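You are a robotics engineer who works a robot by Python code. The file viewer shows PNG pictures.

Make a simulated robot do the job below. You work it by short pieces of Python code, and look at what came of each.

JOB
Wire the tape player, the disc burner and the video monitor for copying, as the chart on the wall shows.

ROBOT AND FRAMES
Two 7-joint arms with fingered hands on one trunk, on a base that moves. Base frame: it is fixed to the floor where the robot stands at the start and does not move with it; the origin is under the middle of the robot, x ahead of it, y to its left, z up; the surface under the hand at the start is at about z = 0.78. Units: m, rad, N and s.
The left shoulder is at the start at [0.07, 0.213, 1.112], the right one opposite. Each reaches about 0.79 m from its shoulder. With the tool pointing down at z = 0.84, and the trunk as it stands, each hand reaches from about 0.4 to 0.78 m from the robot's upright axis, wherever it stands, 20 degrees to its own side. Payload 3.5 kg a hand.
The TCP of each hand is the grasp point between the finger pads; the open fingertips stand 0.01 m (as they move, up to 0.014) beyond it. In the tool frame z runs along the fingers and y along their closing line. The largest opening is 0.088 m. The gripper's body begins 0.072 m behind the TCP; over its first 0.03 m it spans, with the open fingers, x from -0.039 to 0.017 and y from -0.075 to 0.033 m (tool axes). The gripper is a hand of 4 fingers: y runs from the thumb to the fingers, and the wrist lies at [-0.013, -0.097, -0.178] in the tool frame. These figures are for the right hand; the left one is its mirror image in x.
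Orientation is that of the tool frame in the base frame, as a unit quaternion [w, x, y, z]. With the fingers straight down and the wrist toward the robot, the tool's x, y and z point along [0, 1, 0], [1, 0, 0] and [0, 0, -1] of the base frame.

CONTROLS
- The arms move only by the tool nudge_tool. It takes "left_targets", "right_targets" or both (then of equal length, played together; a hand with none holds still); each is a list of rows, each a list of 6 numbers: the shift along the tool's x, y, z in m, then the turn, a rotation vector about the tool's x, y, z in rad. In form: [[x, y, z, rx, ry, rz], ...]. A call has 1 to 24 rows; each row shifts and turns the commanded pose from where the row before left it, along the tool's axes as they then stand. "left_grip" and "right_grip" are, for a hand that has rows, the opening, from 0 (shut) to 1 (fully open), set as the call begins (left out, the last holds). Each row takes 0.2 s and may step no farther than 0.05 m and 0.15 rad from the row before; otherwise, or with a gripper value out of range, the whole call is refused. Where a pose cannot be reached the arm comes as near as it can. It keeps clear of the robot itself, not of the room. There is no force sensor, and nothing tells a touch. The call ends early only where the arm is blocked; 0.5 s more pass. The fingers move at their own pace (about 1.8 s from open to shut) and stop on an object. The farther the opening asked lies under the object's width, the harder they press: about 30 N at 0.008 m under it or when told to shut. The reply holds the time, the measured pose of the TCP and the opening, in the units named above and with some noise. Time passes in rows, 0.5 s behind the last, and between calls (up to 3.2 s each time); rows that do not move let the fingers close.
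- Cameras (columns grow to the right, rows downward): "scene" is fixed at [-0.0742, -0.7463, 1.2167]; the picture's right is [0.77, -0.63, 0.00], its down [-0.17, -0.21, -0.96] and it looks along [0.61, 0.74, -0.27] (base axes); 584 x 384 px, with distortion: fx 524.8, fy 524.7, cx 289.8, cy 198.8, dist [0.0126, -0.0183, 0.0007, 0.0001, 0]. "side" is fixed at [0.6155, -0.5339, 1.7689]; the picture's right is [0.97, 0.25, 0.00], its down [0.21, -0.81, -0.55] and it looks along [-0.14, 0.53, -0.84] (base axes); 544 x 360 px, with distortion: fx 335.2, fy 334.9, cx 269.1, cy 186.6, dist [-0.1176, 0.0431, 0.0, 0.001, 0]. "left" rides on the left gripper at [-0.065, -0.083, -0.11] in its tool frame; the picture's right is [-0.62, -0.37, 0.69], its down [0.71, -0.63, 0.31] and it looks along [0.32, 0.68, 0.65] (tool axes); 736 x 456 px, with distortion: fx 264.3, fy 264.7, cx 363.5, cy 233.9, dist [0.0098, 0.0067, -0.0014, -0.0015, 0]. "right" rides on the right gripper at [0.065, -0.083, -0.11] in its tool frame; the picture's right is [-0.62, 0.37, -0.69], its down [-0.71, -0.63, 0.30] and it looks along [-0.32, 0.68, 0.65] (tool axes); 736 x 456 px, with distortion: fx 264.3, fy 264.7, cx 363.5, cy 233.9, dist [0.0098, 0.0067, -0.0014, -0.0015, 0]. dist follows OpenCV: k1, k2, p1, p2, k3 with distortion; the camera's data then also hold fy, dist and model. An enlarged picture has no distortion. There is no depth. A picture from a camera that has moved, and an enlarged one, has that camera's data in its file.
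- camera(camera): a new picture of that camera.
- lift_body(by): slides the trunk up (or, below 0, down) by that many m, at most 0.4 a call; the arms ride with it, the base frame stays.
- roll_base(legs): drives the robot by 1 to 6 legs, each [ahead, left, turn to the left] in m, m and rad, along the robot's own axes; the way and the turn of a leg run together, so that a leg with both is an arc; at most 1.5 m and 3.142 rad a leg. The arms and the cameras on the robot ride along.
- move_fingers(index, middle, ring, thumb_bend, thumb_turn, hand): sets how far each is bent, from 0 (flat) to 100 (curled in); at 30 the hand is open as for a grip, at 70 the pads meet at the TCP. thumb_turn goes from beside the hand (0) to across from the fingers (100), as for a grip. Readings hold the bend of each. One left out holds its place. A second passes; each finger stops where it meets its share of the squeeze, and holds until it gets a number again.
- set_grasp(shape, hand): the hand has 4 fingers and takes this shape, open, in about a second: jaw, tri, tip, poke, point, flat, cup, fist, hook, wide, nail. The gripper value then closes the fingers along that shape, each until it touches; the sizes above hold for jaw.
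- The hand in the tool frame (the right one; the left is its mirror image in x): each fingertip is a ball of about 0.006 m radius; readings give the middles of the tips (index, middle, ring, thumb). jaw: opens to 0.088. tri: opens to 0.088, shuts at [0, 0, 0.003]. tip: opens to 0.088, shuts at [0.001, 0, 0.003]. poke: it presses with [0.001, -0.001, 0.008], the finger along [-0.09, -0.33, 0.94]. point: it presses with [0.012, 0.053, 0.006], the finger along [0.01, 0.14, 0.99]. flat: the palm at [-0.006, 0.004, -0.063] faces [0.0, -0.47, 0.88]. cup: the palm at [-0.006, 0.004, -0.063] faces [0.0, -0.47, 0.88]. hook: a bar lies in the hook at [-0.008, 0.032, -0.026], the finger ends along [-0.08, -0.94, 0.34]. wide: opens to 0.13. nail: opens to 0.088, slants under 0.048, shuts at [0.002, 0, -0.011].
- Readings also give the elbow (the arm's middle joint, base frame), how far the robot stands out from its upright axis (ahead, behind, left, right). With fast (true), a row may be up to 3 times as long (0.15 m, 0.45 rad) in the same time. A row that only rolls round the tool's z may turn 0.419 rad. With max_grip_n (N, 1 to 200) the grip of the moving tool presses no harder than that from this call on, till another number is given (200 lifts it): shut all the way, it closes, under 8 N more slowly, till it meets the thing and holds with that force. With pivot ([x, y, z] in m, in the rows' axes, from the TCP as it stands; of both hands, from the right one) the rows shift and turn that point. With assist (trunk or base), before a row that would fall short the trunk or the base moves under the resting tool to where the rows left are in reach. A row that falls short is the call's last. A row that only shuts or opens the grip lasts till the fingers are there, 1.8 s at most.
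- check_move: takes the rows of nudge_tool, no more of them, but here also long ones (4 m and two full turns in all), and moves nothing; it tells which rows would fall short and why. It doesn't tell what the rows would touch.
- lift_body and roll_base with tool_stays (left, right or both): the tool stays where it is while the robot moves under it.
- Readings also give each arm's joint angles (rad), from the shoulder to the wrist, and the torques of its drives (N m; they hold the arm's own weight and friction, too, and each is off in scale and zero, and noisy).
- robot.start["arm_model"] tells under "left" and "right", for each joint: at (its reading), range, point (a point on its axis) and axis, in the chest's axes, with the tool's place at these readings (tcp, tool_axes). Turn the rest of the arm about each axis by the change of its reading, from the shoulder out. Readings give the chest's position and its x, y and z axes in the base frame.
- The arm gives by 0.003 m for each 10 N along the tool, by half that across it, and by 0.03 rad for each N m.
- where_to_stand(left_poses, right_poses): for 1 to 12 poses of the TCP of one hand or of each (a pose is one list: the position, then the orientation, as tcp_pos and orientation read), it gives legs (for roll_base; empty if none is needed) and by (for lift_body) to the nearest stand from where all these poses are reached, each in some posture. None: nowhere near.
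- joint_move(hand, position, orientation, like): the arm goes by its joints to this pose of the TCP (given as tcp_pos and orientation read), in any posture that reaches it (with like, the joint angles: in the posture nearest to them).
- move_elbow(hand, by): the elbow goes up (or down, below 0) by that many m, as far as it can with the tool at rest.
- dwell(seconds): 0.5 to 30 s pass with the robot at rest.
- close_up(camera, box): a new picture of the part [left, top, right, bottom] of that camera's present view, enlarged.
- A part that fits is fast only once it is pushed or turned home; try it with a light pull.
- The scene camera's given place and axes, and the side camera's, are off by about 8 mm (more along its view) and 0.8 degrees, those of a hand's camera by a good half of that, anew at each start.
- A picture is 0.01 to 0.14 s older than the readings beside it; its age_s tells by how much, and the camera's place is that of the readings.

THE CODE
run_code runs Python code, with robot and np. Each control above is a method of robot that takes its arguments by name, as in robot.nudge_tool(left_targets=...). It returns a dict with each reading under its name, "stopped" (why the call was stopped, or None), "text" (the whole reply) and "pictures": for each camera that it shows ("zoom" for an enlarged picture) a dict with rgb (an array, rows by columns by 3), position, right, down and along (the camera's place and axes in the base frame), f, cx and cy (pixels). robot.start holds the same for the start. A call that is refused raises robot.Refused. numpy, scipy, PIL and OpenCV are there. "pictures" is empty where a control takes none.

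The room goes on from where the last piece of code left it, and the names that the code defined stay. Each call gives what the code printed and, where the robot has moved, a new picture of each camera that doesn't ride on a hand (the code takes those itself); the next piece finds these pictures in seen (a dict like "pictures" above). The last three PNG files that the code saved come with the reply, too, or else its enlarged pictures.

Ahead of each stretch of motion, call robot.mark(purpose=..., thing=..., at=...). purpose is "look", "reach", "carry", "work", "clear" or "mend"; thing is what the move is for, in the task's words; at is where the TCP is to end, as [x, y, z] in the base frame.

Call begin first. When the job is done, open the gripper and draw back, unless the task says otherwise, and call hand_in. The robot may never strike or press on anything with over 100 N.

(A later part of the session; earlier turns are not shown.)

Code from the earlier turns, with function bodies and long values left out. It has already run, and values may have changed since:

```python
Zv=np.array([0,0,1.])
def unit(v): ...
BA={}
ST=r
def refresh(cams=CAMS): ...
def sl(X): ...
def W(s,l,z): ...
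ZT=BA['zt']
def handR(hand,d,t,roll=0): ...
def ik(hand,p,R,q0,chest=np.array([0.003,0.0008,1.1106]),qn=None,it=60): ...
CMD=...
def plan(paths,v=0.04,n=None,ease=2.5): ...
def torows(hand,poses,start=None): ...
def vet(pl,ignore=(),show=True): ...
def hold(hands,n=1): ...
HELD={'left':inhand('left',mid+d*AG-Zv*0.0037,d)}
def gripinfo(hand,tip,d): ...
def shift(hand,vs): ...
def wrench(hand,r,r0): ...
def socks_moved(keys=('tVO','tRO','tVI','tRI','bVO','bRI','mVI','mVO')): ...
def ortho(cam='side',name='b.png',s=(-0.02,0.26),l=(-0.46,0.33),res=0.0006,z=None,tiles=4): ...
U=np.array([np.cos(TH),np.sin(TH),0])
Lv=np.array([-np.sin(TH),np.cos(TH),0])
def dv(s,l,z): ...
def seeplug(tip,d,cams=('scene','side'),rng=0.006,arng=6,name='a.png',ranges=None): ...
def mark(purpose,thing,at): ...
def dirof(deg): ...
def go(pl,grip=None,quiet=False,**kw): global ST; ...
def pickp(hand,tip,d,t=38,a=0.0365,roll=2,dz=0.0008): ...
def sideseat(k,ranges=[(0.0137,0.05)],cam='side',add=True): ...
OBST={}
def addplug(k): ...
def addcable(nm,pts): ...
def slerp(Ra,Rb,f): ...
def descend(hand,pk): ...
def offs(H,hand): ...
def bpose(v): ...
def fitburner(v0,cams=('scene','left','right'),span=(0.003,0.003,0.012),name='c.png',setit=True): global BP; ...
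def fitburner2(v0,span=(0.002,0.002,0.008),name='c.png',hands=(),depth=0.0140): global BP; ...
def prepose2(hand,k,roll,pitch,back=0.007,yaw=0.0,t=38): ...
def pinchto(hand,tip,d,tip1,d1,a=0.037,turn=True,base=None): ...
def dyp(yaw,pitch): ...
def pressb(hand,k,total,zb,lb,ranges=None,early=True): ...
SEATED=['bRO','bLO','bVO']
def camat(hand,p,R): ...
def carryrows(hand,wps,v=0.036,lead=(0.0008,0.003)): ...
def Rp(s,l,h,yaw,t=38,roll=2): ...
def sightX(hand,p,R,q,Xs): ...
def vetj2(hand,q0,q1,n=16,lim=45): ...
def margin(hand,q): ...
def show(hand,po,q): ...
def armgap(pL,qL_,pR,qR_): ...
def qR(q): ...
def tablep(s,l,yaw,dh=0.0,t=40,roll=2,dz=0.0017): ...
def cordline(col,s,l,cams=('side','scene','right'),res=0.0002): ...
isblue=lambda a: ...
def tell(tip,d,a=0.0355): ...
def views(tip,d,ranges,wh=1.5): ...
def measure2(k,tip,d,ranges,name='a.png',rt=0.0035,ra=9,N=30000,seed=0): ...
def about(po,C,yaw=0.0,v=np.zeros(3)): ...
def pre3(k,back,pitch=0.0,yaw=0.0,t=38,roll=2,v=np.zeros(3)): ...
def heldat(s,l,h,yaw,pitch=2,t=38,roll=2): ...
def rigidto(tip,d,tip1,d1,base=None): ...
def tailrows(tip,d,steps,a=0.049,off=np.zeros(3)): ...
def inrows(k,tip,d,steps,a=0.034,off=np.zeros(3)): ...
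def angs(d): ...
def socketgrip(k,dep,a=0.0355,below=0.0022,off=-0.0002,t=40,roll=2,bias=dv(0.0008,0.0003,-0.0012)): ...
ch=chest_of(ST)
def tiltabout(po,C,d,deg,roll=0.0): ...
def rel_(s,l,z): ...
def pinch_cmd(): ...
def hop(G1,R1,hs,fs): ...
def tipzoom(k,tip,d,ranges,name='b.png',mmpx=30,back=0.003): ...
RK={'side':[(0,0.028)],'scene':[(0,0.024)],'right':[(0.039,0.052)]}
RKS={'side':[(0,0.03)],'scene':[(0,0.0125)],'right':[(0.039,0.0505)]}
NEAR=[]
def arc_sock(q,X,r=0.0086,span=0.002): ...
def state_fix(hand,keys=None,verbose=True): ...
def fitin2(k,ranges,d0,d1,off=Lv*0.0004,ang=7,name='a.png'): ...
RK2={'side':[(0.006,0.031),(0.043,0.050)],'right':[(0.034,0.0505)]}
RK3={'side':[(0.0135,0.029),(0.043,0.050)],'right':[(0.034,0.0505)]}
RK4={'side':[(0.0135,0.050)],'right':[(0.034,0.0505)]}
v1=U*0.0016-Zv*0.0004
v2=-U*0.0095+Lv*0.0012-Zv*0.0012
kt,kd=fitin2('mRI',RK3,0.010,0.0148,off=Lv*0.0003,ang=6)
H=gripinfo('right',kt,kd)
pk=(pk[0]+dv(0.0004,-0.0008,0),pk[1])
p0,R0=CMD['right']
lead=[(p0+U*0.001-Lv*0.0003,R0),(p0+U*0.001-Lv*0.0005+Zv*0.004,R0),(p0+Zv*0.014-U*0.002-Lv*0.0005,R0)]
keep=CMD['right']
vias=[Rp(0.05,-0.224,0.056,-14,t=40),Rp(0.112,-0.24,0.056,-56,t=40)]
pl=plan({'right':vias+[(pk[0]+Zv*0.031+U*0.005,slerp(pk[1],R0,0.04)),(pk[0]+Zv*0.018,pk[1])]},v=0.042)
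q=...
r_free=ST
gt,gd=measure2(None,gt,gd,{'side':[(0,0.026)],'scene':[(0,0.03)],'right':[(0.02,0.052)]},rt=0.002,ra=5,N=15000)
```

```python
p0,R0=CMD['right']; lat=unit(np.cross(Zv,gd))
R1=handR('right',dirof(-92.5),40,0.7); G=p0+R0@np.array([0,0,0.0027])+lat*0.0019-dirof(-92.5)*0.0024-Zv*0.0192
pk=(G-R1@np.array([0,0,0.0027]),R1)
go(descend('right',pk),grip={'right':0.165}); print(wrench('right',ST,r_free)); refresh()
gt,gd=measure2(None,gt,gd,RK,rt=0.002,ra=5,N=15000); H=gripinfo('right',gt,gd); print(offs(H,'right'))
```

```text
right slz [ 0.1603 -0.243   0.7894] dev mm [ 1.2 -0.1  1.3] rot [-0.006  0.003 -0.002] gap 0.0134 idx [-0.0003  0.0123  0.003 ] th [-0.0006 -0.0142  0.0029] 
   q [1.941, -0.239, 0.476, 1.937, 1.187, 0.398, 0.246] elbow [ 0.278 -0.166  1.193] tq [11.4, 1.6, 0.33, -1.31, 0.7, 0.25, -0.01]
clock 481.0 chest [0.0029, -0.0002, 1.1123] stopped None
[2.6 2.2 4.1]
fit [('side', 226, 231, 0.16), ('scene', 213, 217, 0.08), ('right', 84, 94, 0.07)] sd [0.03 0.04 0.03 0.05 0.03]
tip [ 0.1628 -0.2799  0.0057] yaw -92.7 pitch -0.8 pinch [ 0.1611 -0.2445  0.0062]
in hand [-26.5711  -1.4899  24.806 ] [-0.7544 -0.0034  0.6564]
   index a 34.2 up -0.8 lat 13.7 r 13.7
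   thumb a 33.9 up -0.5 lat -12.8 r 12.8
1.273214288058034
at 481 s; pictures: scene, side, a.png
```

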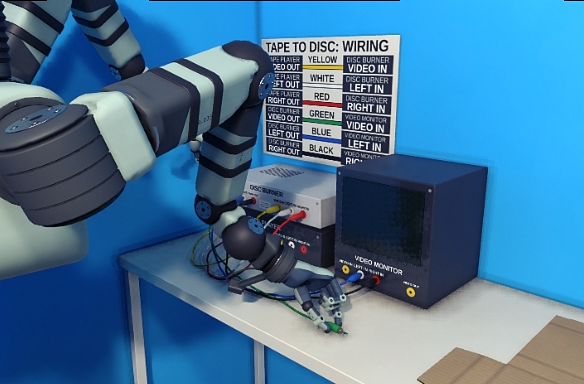

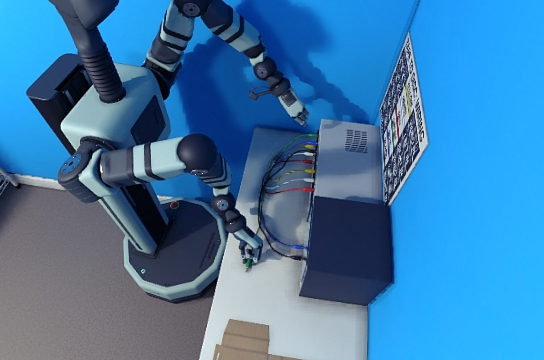

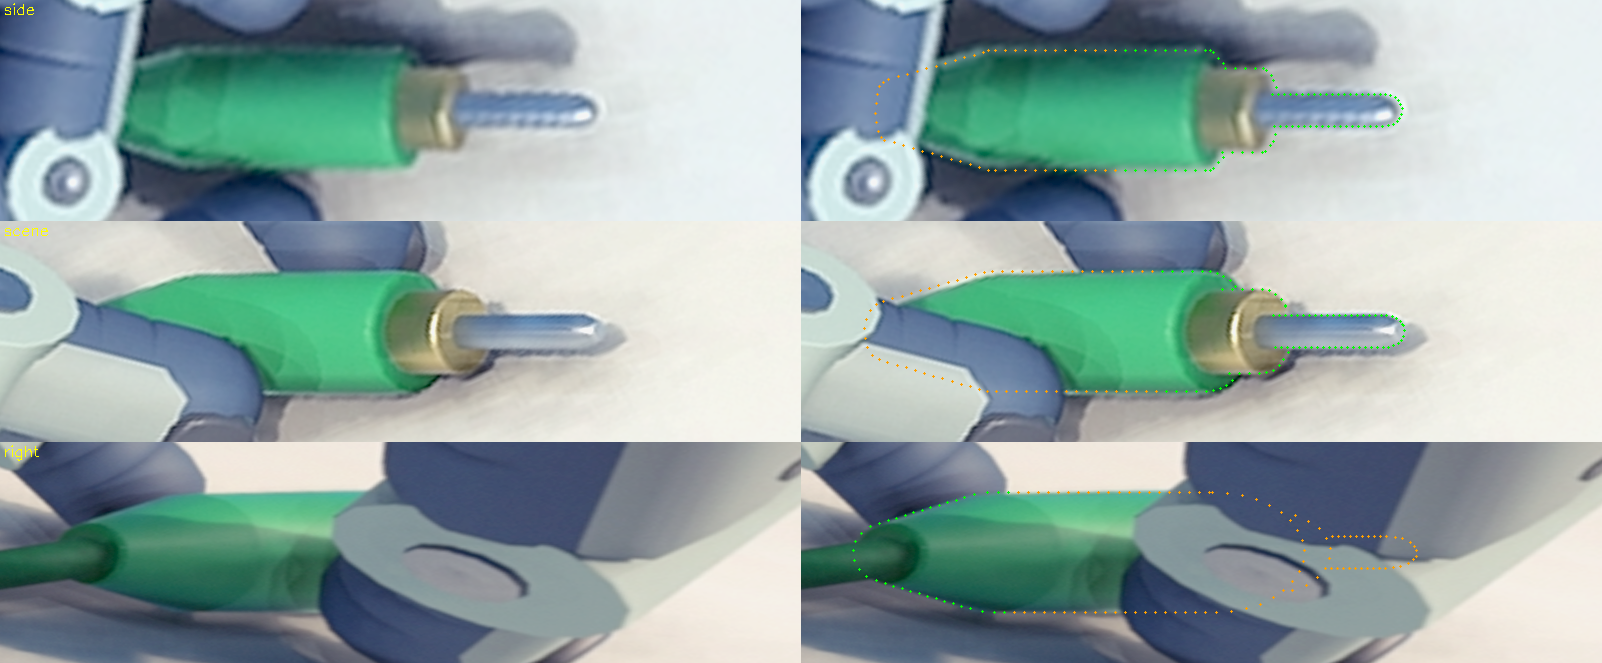

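```python
go(hold(['right'],2),grip={'right':0},max_grip_n=6.2); print(wrench('right',ST,r_free)); refresh()
gt,gd=measure2(None,gt,gd,RK,rt=0.002,ra=5,N=15000); H=gripinfo('right',gt,gd); print(offs(H,'right'))
HELD['right']=H; S=BA['sock']['mVI']
fin=pre3('mVI',0.005,pitch=-0.5,yaw=2,t=41,roll=1.2,v=Lv*0.0012+Zv*0.0018)
wps=[heldat(0.135,-0.252,0.032,-74,pitch=0,t=41,roll=1.0),heldat(0.088,-0.198,0.046,-42,pitch=0,t=41,roll=1.2),heldat(0.05,-0.158,0.044,-14,pitch=0,t=41,roll=1.2),pre3('mVI',0.019,pitch=0,yaw=0,t=41,roll=1.2,v=Zv*0.005+Lv*0.0005),fin]
pl=carryrows('right',wps,v=0.04,lead=(0.003,0.009)); vet(pl)
q=np.array(ST['right_joint angles'])
for po in pl['right']:
    q,e=ik('right',*po,q,ch); print(((sl(po[0]+po[1]@H[0])-[0,0,ZT])*1000).round(0),'%.0f'%angs(po[1]@H[1])[0],end=' '); show('right',po,q)
home=pre3('mVI',-0.014,t=41,roll=1.5); show('right',home,ik('right',*home,q,ch)[0])
print(np.linalg.norm(np.array(torows('right',pl['right']))[:,3:],axis=1).max())
# plug body against the two cords
for po in pl['right']:
    t_=po[0]+po[1]@H[0]; d_=po[1]@H[1]; P=t_-np.linspace(0,0.06,13)[:,None]*d_
    print([int(1000*(np.linalg.norm(P[:,None]-OBST[k][0][None],axis=2).min()-0.008)) for k in ('blue','black','mLI','mRI')],end='')
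```

```text
right slz [ 0.1594 -0.2444  0.7902] dev mm [ 0.2 -1.5  2.1] rot [-0.007 -0.001 -0.001] gap 0.0073 idx [0.0014 0.0091 0.0038] th [ 0.0003 -0.0103  0.0015] 
   q [1.941, -0.237, 0.475, 1.936, 1.187, 0.4, 0.246] elbow [ 0.274 -0.166  1.191] tq [10.33, 1.24, 1.25, -0.3, 0.13, -0.09, 0.08]
clock 482.1 chest [0.0027, -0.0002, 1.1123] stopped None
[-0.2  0.3  4.5]
fit [('side', 228, 231, 0.15), ('scene', 210, 214, 0.08), ('right', 82, 93, 0.08)] sd [0.03 0.04 0.03 0.05 0.03]
tip [ 0.1624 -0.2804  0.0057] yaw -94.6 pitch -0.9 pinch [ 0.1595 -0.2451  0.0062]
in hand [-26.0061  -2.1607  24.8012] [-0.7522 -0.0359  0.6579]
   index a 34.8 up -2.2 lat 10.0 r 10.3
   thumb a 34.8 up 0.2 lat -9.4 r 9.4
1.5461524744530553
right 19 rows; ikerr 0.0001 q [ 1.96  0.1   0.01  1.57 -0.74  0.07 -1.97] {'monitor': (30, 1, 18), 'table': (3, 0, 0), 'mLI': (11, 1, 18), 'blue': (9, 6, 18), 'black': (15, 0, 8)} | ['every row is in reach']
[ 163. -279.    8.] -95   q [ 1.94 -0.23  0.48  1.94  1.18  0.4   0.24] marg 0.17 elbow [ 0.276 -0.168  1.193] {'table': (3, 0)}
[ 163. -279.   14.] -95   q [ 1.96 -0.23  0.49  1.95  1.18  0.39  0.24] marg 0.17 elbow [ 0.277 -0.169  1.198] {'table': (9, 0)}
[ 161. -277.   16.] -93   q [ 1.97 -0.23  0.49  1.96  1.18  0.41  0.23] marg 0.17 elbow [ 0.278 -0.168  1.2  ] {'table': (11, 0)}
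[ 154. -271.   21.] -88   q [ 1.99 -0.23  0.48  2.    1.15  0.47  0.18] marg 0.17 elbow [ 0.28  -0.168  1.207] {'table': (16, 0)}
[ 146. -263.   27.] -82   q [ 2.02 -0.22  0.48  2.04  1.1   0.55  0.1 ] marg 0.18 elbow [ 0.282 -0.169  1.214] {'table': (21, 0)}
[ 137. -254.   31.] -75   q [ 2.05 -0.21  0.47  2.08  1.04  0.64 -0.  ] marg 0.19 elbow [ 0.285 -0.173  1.222] {}
[ 127. -244.   35.] -69   q [ 2.08 -0.18  0.46  2.11  0.95  0.72 -0.14] marg 0.22 elbow [ 0.287 -0.181  1.23 ] {'black': (23, 2)}
[ 118. -233.   39.] -62   q [ 2.11 -0.14  0.45  2.13  0.82  0.79 -0.31] marg 0.26 elbow [ 0.29  -0.193  1.239] {'black': (17, 0)}
[ 108. -221.   42.] -56   q [ 2.14 -0.1   0.42  2.14  0.64  0.84 -0.54] marg 0.3 elbow [ 0.293 -0.207  1.248] {'black': (15, 0)}
[  99. -210.   45.] -49   q [ 2.17 -0.05  0.36  2.15  0.41  0.86 -0.81] marg 0.35 elbow [ 0.297 -0.221  1.255] {'blue': (23, 0), 'black': (18, 0)}
[  89. -199.   46.] -43   q [ 2.18 -0.02  0.29  2.14  0.14  0.85 -1.09] marg 0.37 elbow [ 0.299 -0.233  1.259] {'blue': (20, 0), 'black': (22, 0)}
[  80. -189.   46.] -36   q [ 2.18  0.01  0.21  2.12 -0.11  0.81 -1.35] marg 0.39 elbow [ 0.299 -0.243  1.257] {'blue': (20, 0), 'black': (20, 1)}
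[  72. -179.   46.] -30   q [ 2.16  0.03  0.14  2.09 -0.31  0.73 -1.56] marg 0.43 elbow [ 0.298 -0.251  1.254] {'blue': (22, 0), 'black': (19, 1)}
[  64. -170.   45.] -23   q [ 2.14  0.05  0.1   2.04 -0.46  0.63 -1.73] marg 0.45 elbow [ 0.296 -0.259  1.248] {'blue': (19, 1), 'black': (21, 1)}
[  55. -161.   44.] -17   q [ 2.12  0.07  0.06  1.98 -0.56  0.52 -1.85] marg 0.47 elbow [ 0.294 -0.266  1.242] {'blue': (16, 1)}
[  44. -154.   43.] -11   q [ 2.09  0.08  0.03  1.9  -0.64  0.39 -1.93] marg 0.49 elbow [ 0.291 -0.271  1.234] {'blue': (13, 1)}
[  32. -148.   37.] -4   q [ 2.04  0.1   0.01  1.78 -0.71  0.25 -1.99] marg 0.5 elbow [ 0.287 -0.276  1.221] {'blue': (12, 1)}
[  14. -144.   32.] 1   q [ 1.99  0.1   0.01  1.64 -0.74  0.12 -2.  ] marg 0.5 elbow [ 0.281 -0.279  1.205] {'mLI': (14, 1), 'blue': (11, 6)}
[   5. -144.   30.] 2   q [ 1.96  0.1   0.01  1.58 -0.75  0.07 -1.98] marg 0.5 elbow [ 0.279 -0.279  1.199] {'table': (24, 0), 'mLI': (11, 1), 'blue': (9, 6)}
  q [ 1.94  0.09  0.03  1.5  -0.71  0.08 -1.93] marg 0.49 elbow [ 0.276 -0.275  1.191] {'monitor': (12, 1), 'table': (22, 0), 'mLI': (5, 6), 'blue': (10, 6)}
0.11272364093085022
[75, 56, 121, 115][75, 55, 120, 115][73, 54, 119, 114][68, 49, 116, 112][62, 44, 112, 107][56, 40, 108, 98][51, 35, 100, 87][45, 31, 89, 76][41, 25, 75, 65][35, 19, 63, 57][28, 16, 51, 51][19, 20, 40, 47][13, 24, 32, 47][13, 25, 26, 49][17, 27, 24, 53][22, 29, 23, 57][20, 32, 26, 62][21, 42, 28, 64][23, 48, 28, 64]
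at 482 s; pictures: scene, side, a.png
```

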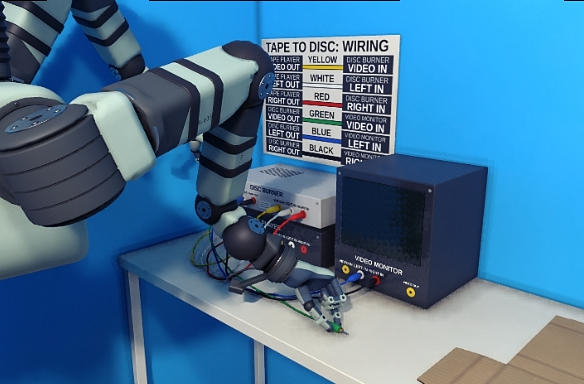

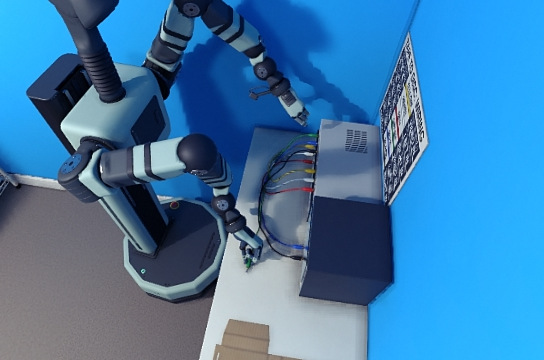

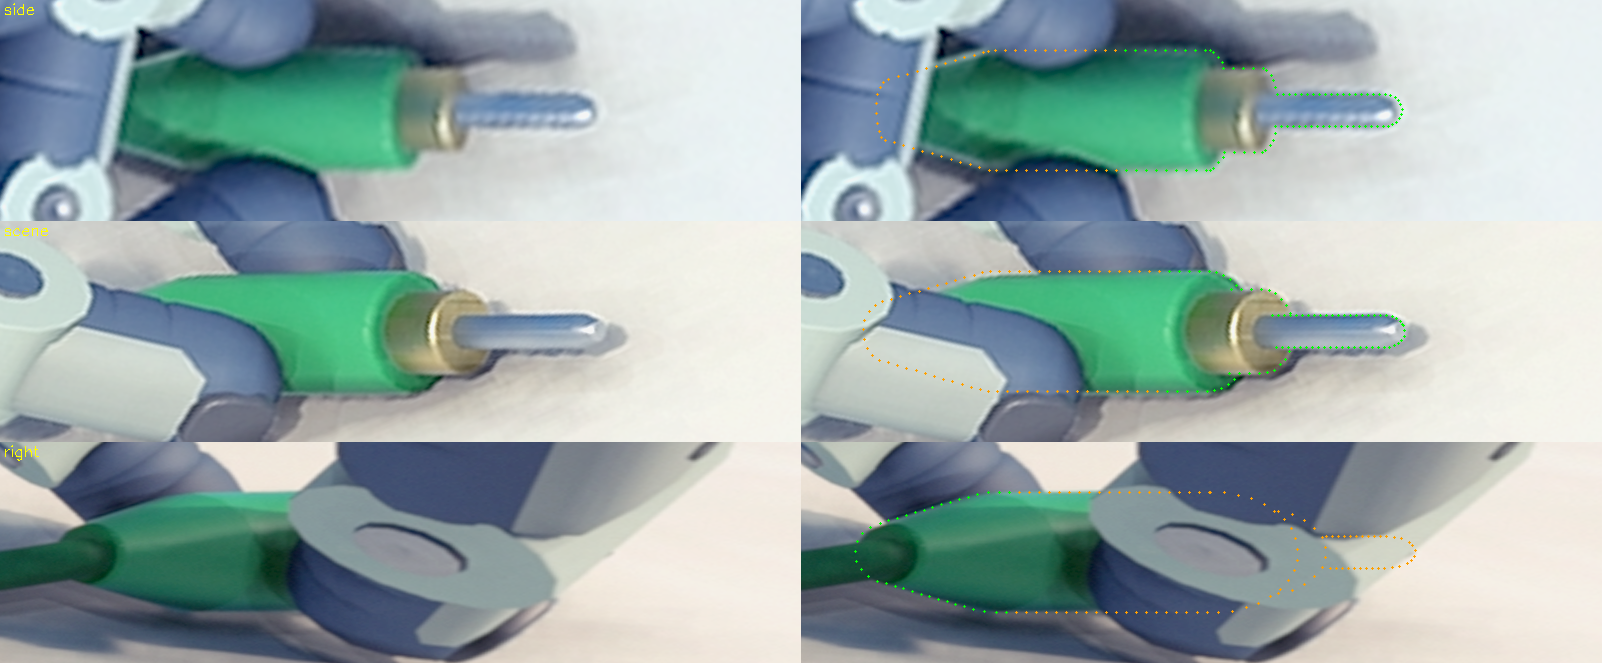

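```python
wps=[heldat(0.131,-0.255,0.033,-73,pitch=0,t=41,roll=1.0),heldat(0.081,-0.204,0.047,-42,pitch=0,t=41,roll=1.2),heldat(0.046,-0.161,0.045,-15,pitch=0,t=41,roll=1.2),pre3('mVI',0.019,pitch=0,yaw=-1,t=41,roll=1.2,v=Zv*0.006+Lv*0.0003),fin]
pl=carryrows('right',wps,v=0.04,lead=(0.004,0.010)); vet(pl)
mark('carry','green plug to the monitor VIDEO IN',fin[0])
go(pl); NEAR[:]=['mVI']; refresh(); r_free=ST
gt,gd=measure2('mVI',S-U*0.006,dirof(-2),RKS,rt=0.005,ra=11); H=gripinfo('right',gt,gd); print(offs(H,'right')); tipzoom('mVI',gt,gd,RKS,back=0.005)
```

```text
right 19 rows; ikerr 0.0001 q [ 1.96  0.1   0.01  1.57 -0.74  0.07 -1.97] {'monitor': (30, 1, 18), 'table': (4, 0, 0), 'mLI': (11, 1, 18), 'blue': (9, 6, 18), 'black': (15, 0, 8)} | ['every row is in reach']
right slz [ 0.0424 -0.144   0.8111] dev mm [ 1.6  0.3 -1.1] rot [-0.002  0.001  0.001] gap 0.0054 idx [0.0014 0.0091 0.0038] th [ 0.0001 -0.0107  0.0028] 
   q [1.979, 0.108, 0.021, 1.602, -0.731, 0.079, -1.997] elbow [ 0.283 -0.282  1.2  ] tq [14.69, -1.0, 1.47, -3.3, -0.98, 0.25, 0.04]
clock 487.0 chest [0.004, 0.0005, 1.1116] stopped None
fit [('side', 262, 275, 0.14), ('scene', 69, 89, 0.16), ('right', 69, 69, 0.06)] sd [0.04 0.06 0.08 0.07 0.06]
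tip vs mVI (s,l,z) mm [ 7.42  1.5  -2.46] yaw/pitch deg [ 4.1 -1.1]
in hand [-24.4455  -1.6722  25.567 ] [-0.7476 -0.0009  0.6642]
   index a 33.8 up -0.9 lat 10.7 r 10.8
   thumb a 33.5 up 0.7 lat -9.1 r 9.1
2.8763636315779357
at 487 s; pictures: scene, side, a.png, b.png
```

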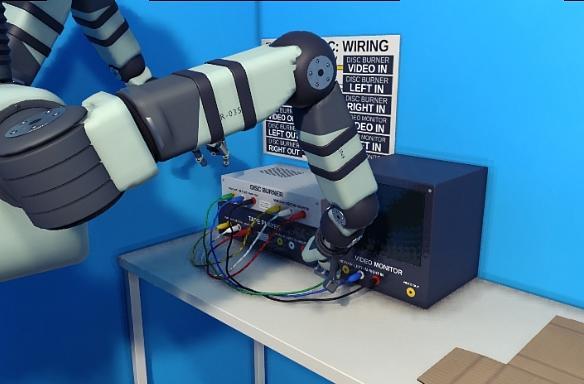

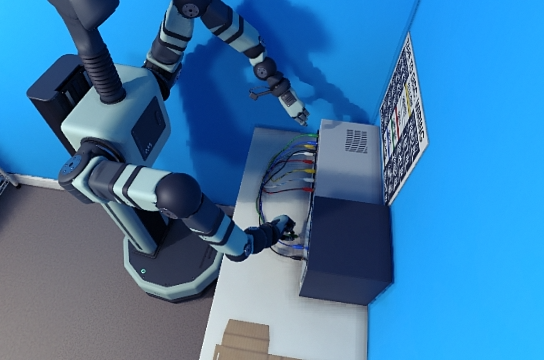

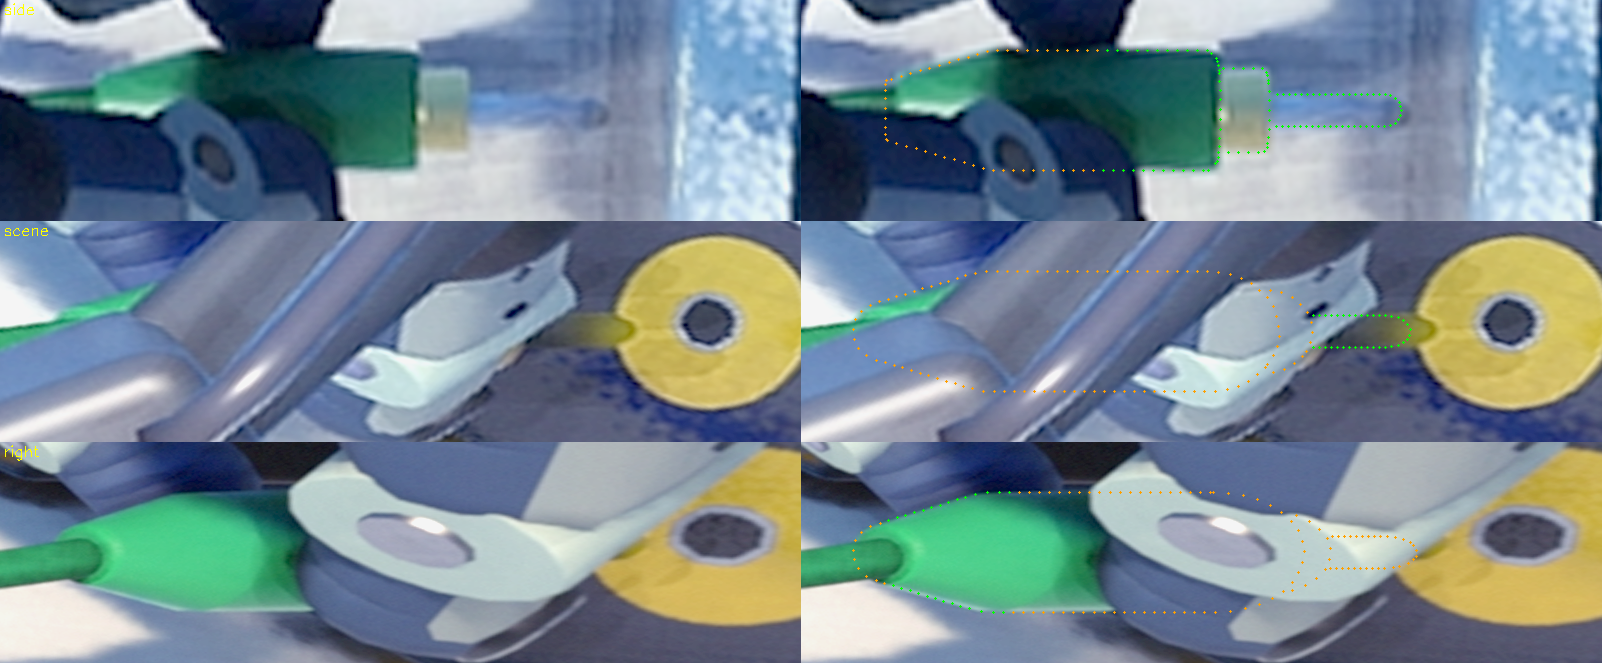

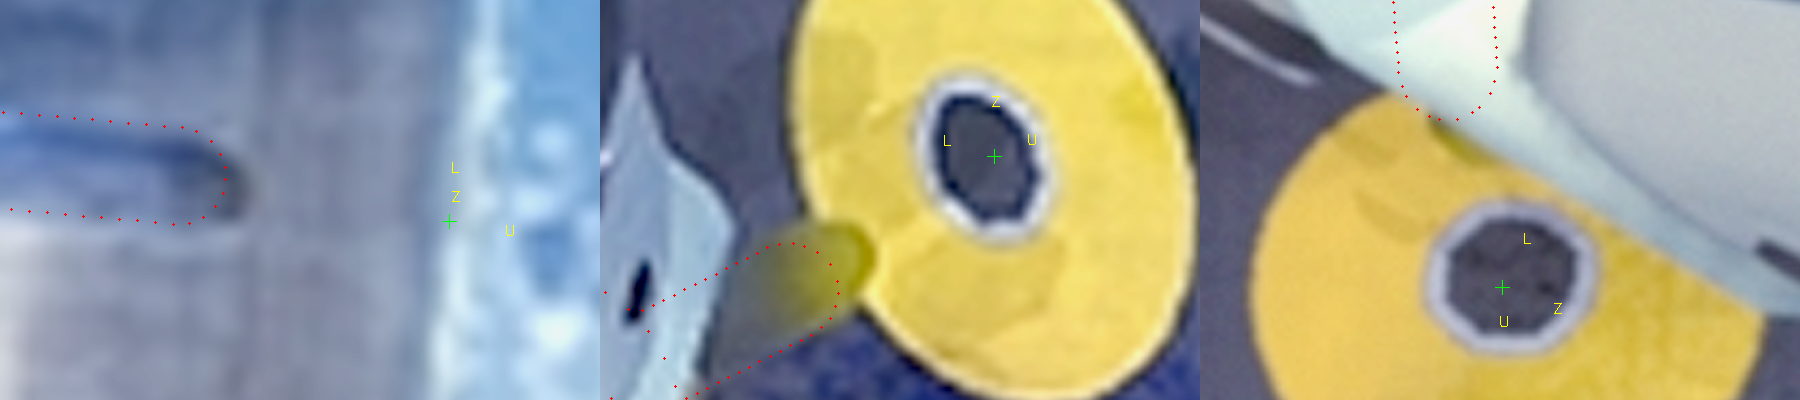

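```python
v=U*0.0052-Lv*0.0005+Zv*0.0018
mark('work','green plug into the monitor VIDEO IN',CMD['right'][0]+v+U*0.016)
go(shift('right',[v*0.6,v])); refresh()
gt,gd=measure2('mVI',gt+v,gd,RKS,rt=0.003,ra=8); H=gripinfo('right',gt,gd); print(offs(H,'right')); tipzoom('mVI',gt,gd,RKS,back=0.003)
```

```text
right slz [ 0.0374 -0.1434  0.8141] dev mm [1.8 1.4 0.1] rot [-0.002  0.001  0.001] gap 0.0054 idx [0.0014 0.0091 0.0038] th [ 0.0009 -0.0115  0.0034] 
   q [1.979, 0.108, 0.023, 1.581, -0.728, 0.063, -1.981] elbow [ 0.283 -0.282  1.2  ] tq [14.84, 0.0, 1.12, -2.94, -1.11, 0.2, 0.01]
clock 487.8 chest [0.0041, 0.0006, 1.1116] stopped None
fit [('side', 265, 276, 0.19), ('scene', 81, 91, 0.12), ('right', 70, 70, 0.07)] sd [0.03 0.06 0.07 0.06 0.06]
tip vs mVI (s,l,z) mm [2.04 1.   1.39] yaw/pitch deg [3.3 0.9]
in hand [-25.3381  -1.8128  24.8088] [-0.7695 -0.0154  0.6385]
   index a 34.2 up -0.9 lat 10.4 r 10.4
   thumb a 33.7 up -0.3 lat -10.2 r 10.2
2.9102825420478755
at 488 s; pictures: scene, side, a.png, b.png
```

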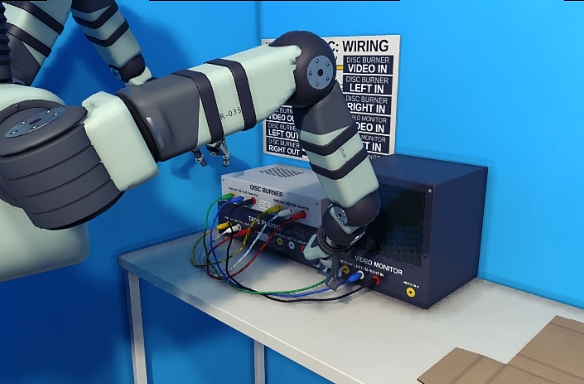

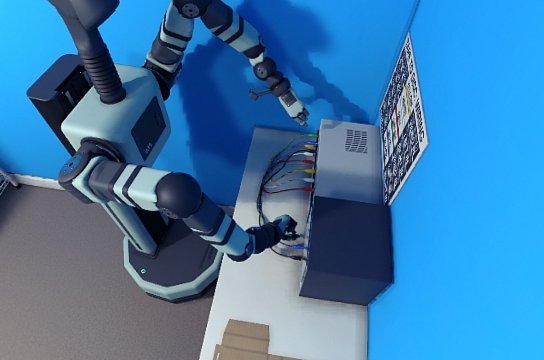

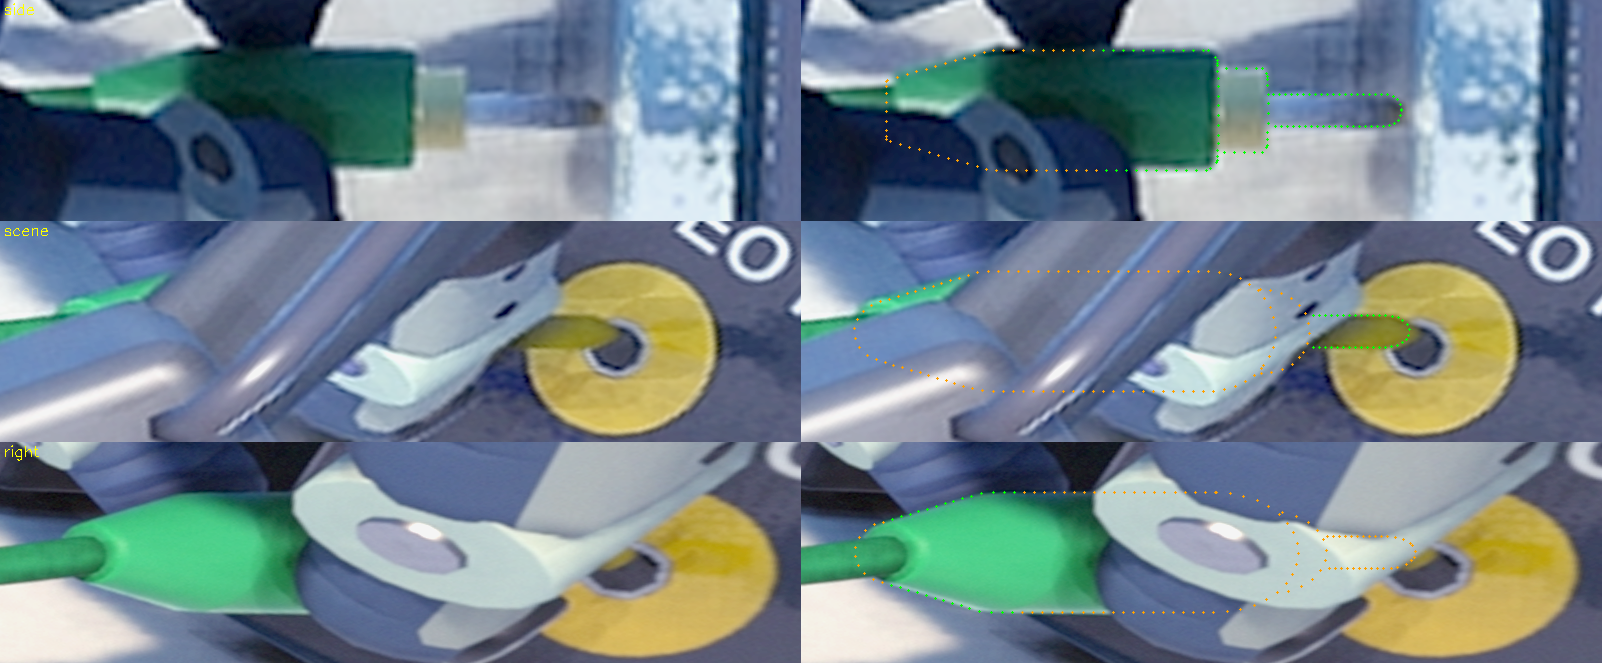

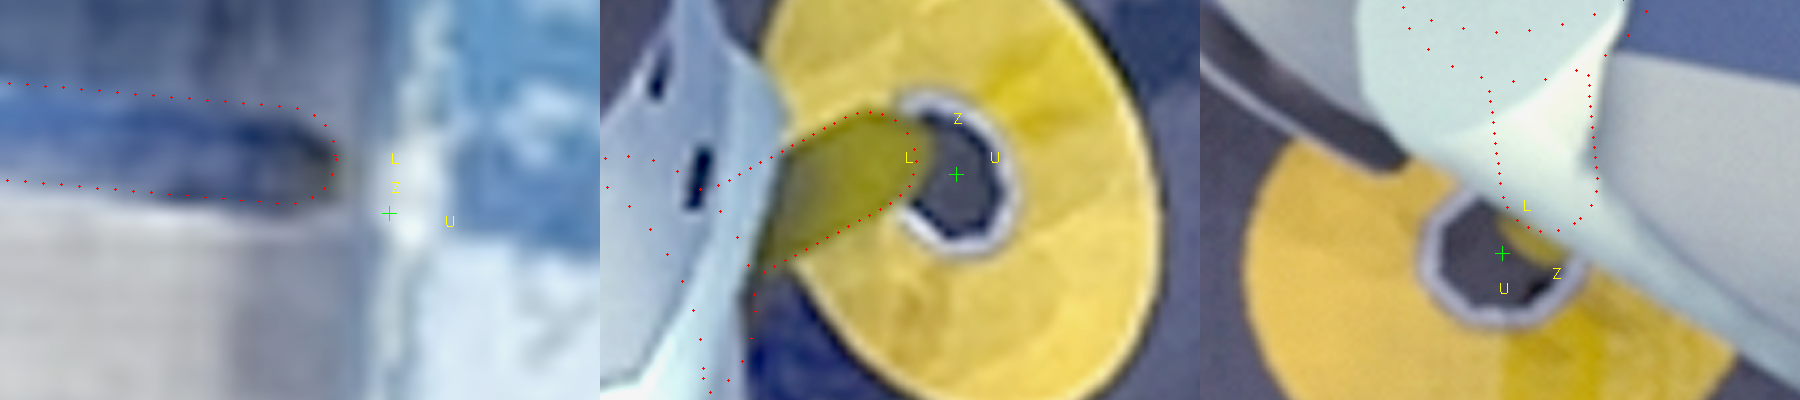

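```python
c=-Lv*0.0007-Zv*0.0017
go(shift('right',[c+U*0.0003,c+U*0.0017,c+U*0.0033+Lv*0.0005+Zv*0.0001,c+U*0.0041+Lv*0.0013+Zv*0.0004])); print(wrench('right',ST,r_free)); refresh()
gt,gd=fitin2('mVI',RK2,0.0002,0.0035); H=gripinfo('right',gt,gd); print(offs(H,'right')); tipzoom('mVI',gt,gd,RKS,back=0.003)
```

```text
right slz [ 0.0338 -0.1436  0.8137] dev mm [2.3 0.6 1. ] rot [-0.002  0.001  0.001] gap 0.0058 idx [0.0011 0.0102 0.0047] th [ 0.0008 -0.01    0.0019] 
   q [1.969, 0.105, 0.026, 1.555, -0.724, 0.054, -1.969] elbow [ 0.282 -0.283  1.198] tq [15.55, -0.59, 1.14, -3.17, -0.99, 0.36, 0.03]
clock 489.0 chest [0.0041, 0.0006, 1.1116] stopped None
[-0.9  1.3 -1.9]
mVI depth 2.1 mm yaw 0.5 pitch 0.7 score 3.13
in hand [-25.1329  -2.5957  25.0828] [-0.7654 -0.0647  0.6403]
   index a 34.0 up -1.2 lat 10.6 r 10.7
   thumb a 34.2 up 1.1 lat -9.6 r 9.7
3.1076572245735714
at 489 s; pictures: scene, side, a.png, b.png
```

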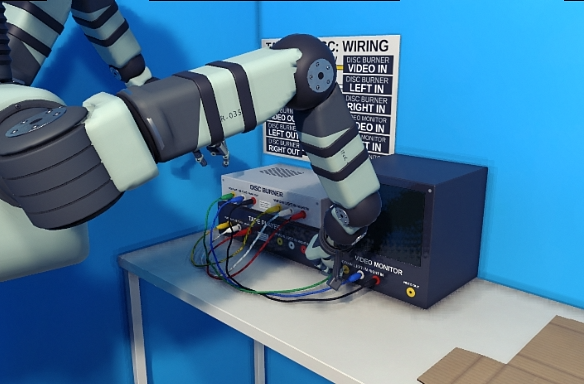

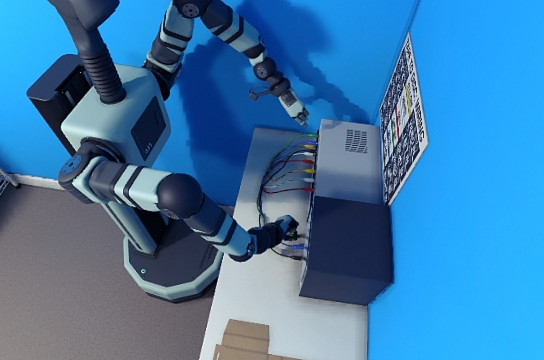

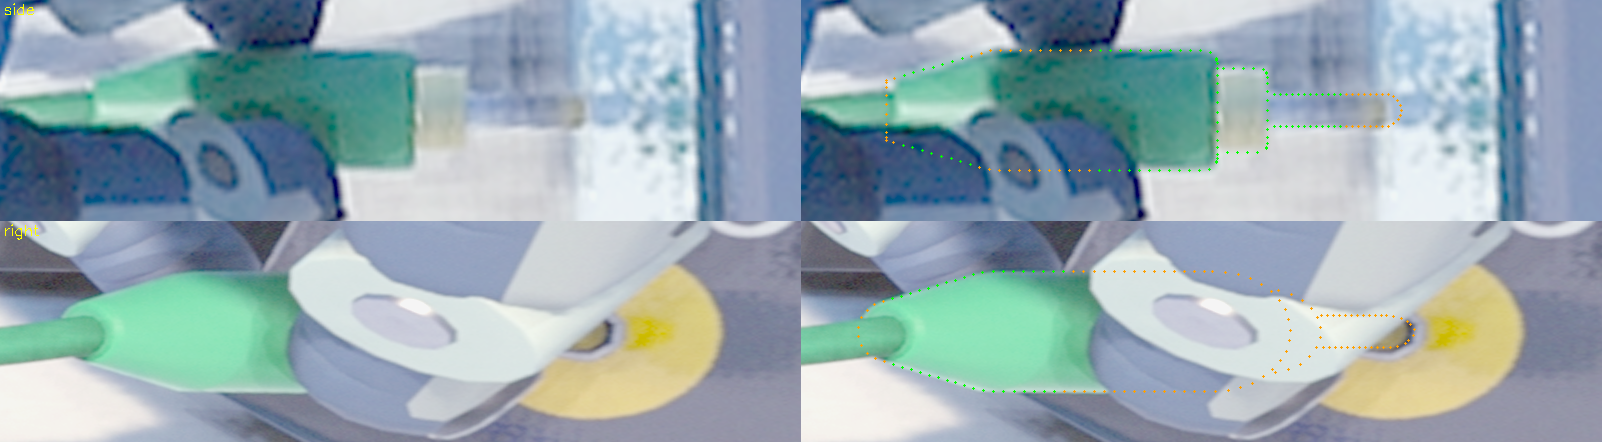

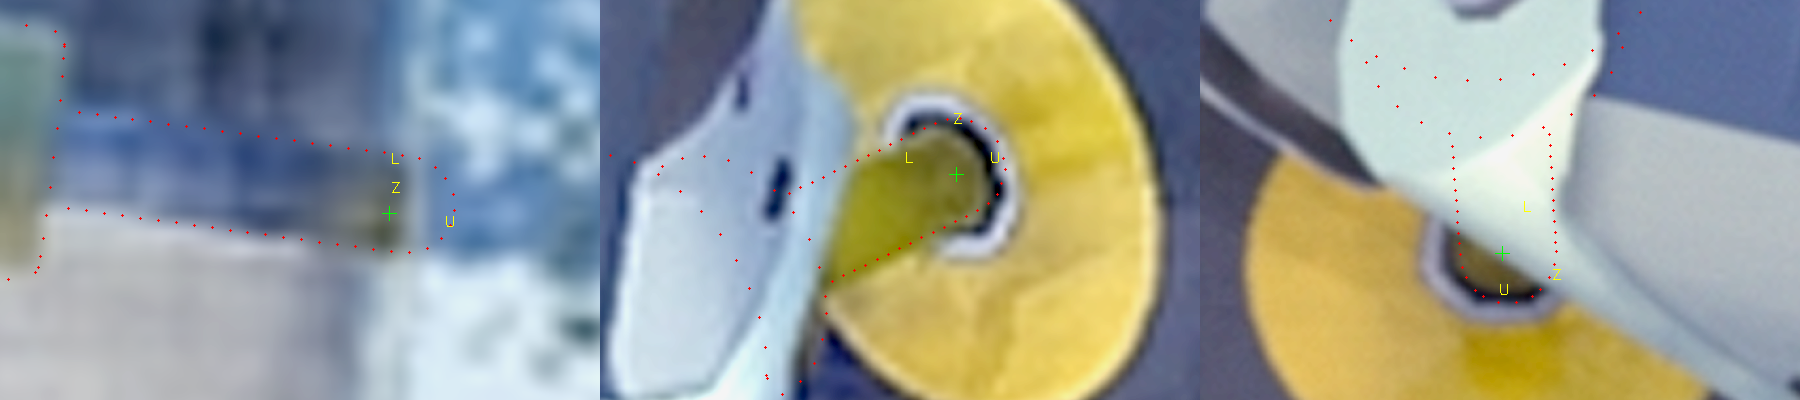

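```python
rows=[(0.0002,0.0001,0.0005),(0.0028,0.0002,0.0013),(0.0064,0.0003,0.0018),(0.0086,0.0003,0.0020),(0.0070,0.0004,0.0018)]
go(shift('right',[U*a+Lv*b+Zv*c for a,b,c in rows]),grip={'right':0},max_grip_n=17); print(wrench('right',ST,r_free)); refresh()
gt,gd=fitin2('mVI',RK3,0.002,0.0085,off=Lv*0.0003,ang=9); H=gripinfo('right',gt,gd); print(offs(H,'right'))
```

```text
right slz [ 0.0265 -0.1441  0.8158] dev mm [ 2.1 -0.3  1.3] rot [-0.007  0.003  0.002] gap 0.0048 idx [0.0009 0.0085 0.0046] th [ 0.0013 -0.0092  0.002 ] 
   q [1.962, 0.101, 0.031, 1.522, -0.719, 0.035, -1.95] elbow [ 0.283 -0.278  1.196] tq [16.09, -0.38, 1.18, -3.99, -0.99, 0.85, -0.06]
clock 490.3 chest [0.0035, 0.0005, 1.1116] stopped None
[ 1.8  1.1 -1.8]
mVI depth 7.5 mm yaw -1.3 pitch -1.6 score 3.18
in hand [-23.0309  -3.3261  26.0927] [-0.7395 -0.094   0.6666]
   index a 33.1 up -0.1 lat 8.7 r 8.7
   thumb a 33.5 up 1.6 lat -9.1 r 9.2
3.9423845279188754
at 490 s; pictures: scene, side, a.png
```

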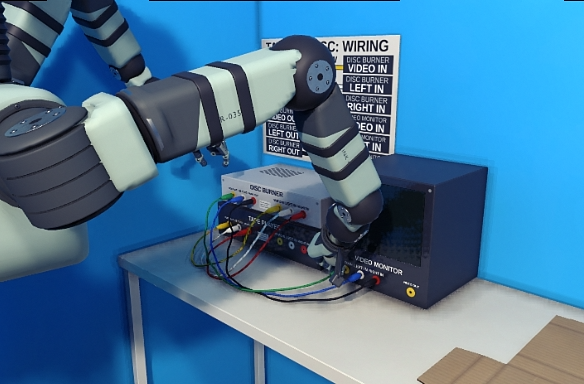

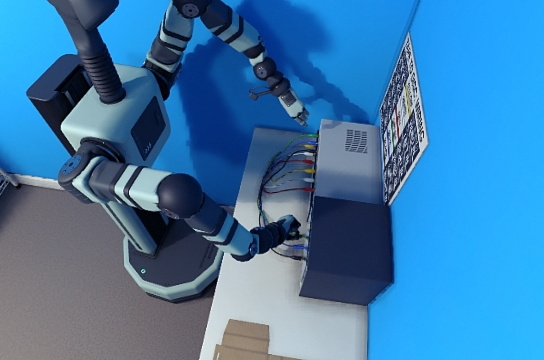

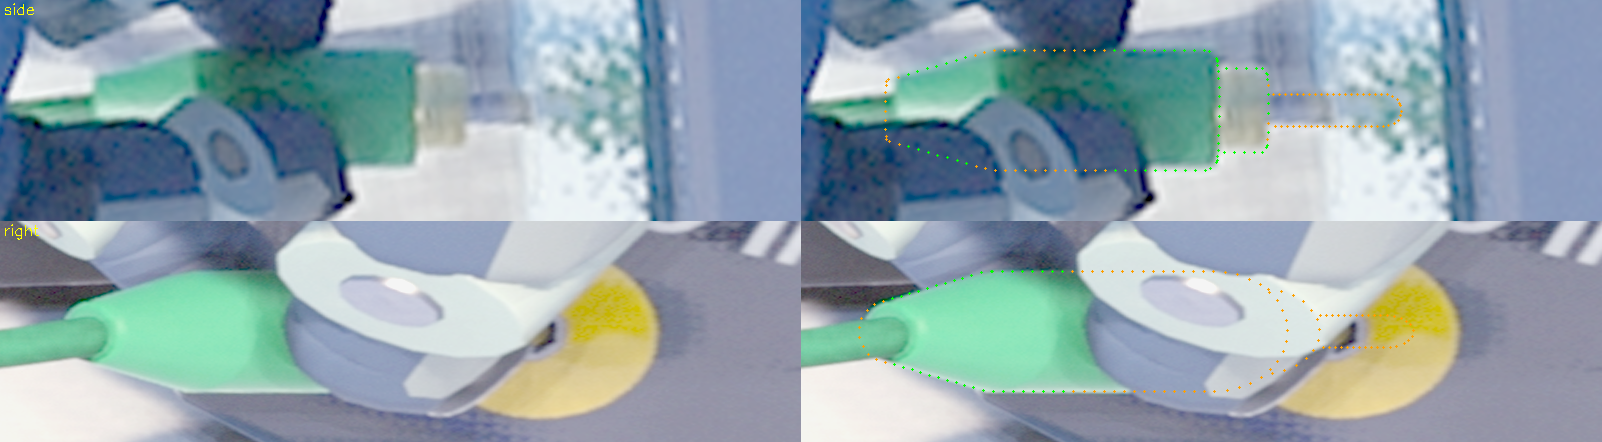

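```python
v=-U*0.0045-Zv*0.0053-Lv*0.0006
mark('work','green plug in the monitor VIDEO IN (firmer hold)',CMD['right'][0]+v)
go(shift('right',[-U*0.0005-Zv*0.0003,v*0.6,v]),grip={'right':0.17}); refresh()
gt,gd=fitin2('mVI',RK4,0.006,0.0085,off=Lv*0.0003,ang=8); H=gripinfo('right',gt,gd); print(offs(H,'right'))
```

```text
right slz [ 0.0296 -0.1446  0.8092] dev mm [ 0.6 -0.2  0. ] rot [-0.005 -0.002 -0.   ] gap 0.0138 idx [0.001  0.0142 0.0036] th [ 0.0003 -0.0141  0.0032] 
   q [1.951, 0.105, 0.028, 1.532, -0.726, 0.049, -1.965] elbow [ 0.281 -0.28   1.191] tq [14.69, -0.26, 1.17, -3.21, -1.05, 0.26, 0.01]
clock 492.2 chest [0.0041, 0.0005, 1.1116] stopped None
mVI depth 7.3 mm yaw -2.2 pitch -0.0 score 3.56
in hand [-28.8403  -3.7413  23.2165] [-0.7519 -0.1108  0.6499]
   index a 37.2 up -4.7 lat 13.9 r 14.7
   thumb a 33.8 up -3.9 lat -14.2 r 14.7
-1.285139949670274
at 492 s; pictures: scene, side, a.png
```

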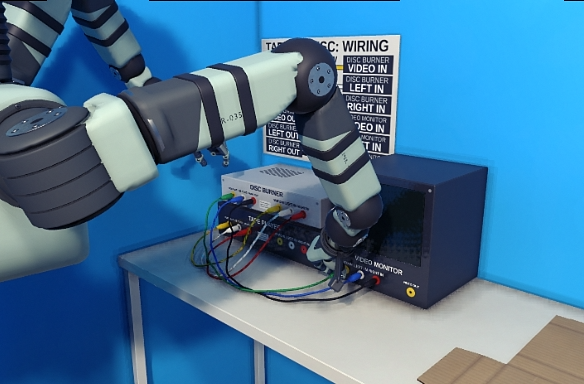

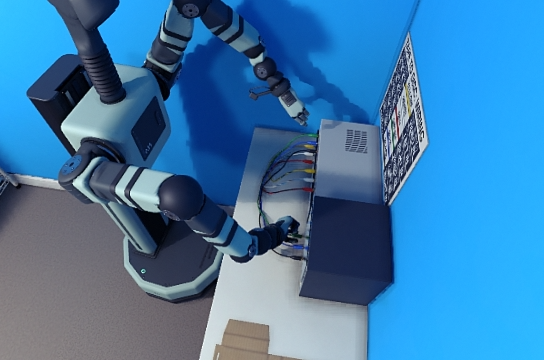

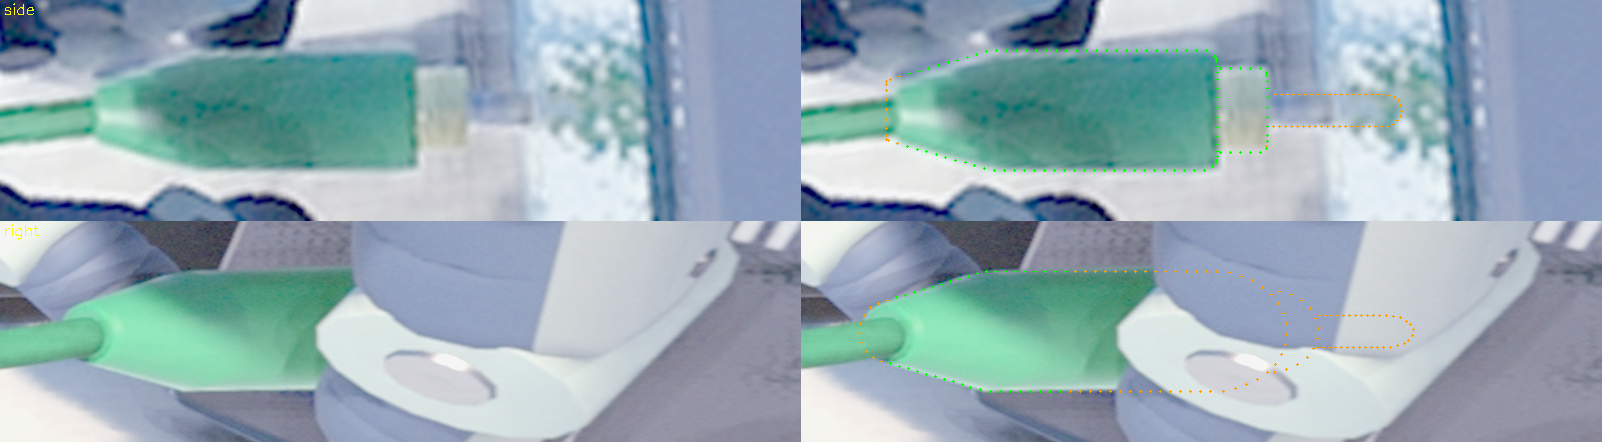

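```python
po=about(tuple(CMD['right']),pinch_cmd(),-4.0,Zv*0.0006-Lv*0.0002)
go({'right':[po]}); refresh()
gt,gd=fitin2('mVI',RK4,0.006,0.0085,off=Lv*0.0003,ang=8); H=gripinfo('right',gt,gd); print(offs(H,'right'))
```

```text
right slz [ 0.0303 -0.1451  0.8094] dev mm [ 1.4 -0.6 -0.4] rot [-0.004  0.002  0.002] gap 0.0137 idx [0.001  0.0142 0.0036] th [ 0.0003 -0.0141  0.0032] 
   q [1.97, 0.094, 0.04, 1.578, -0.681, 0.117, -1.929] elbow [ 0.281 -0.276  1.197] tq [15.09, -1.07, 1.58, -3.08, -0.93, 0.34, 0.02]
clock 492.9 chest [0.0039, 0.0007, 1.1116] stopped None
mVI depth 7.3 mm yaw -2.2 pitch -0.0 score 3.56
in hand [-29.0666  -1.1872  24.5542] [-0.7595 -0.0442  0.649 ]
   index a 37.1 up -3.6 lat 13.8 r 14.2
   thumb a 35.6 up -2.8 lat -14.5 r 14.8
-0.21399188641861924
at 493 s; pictures: scene, side, a.png
```

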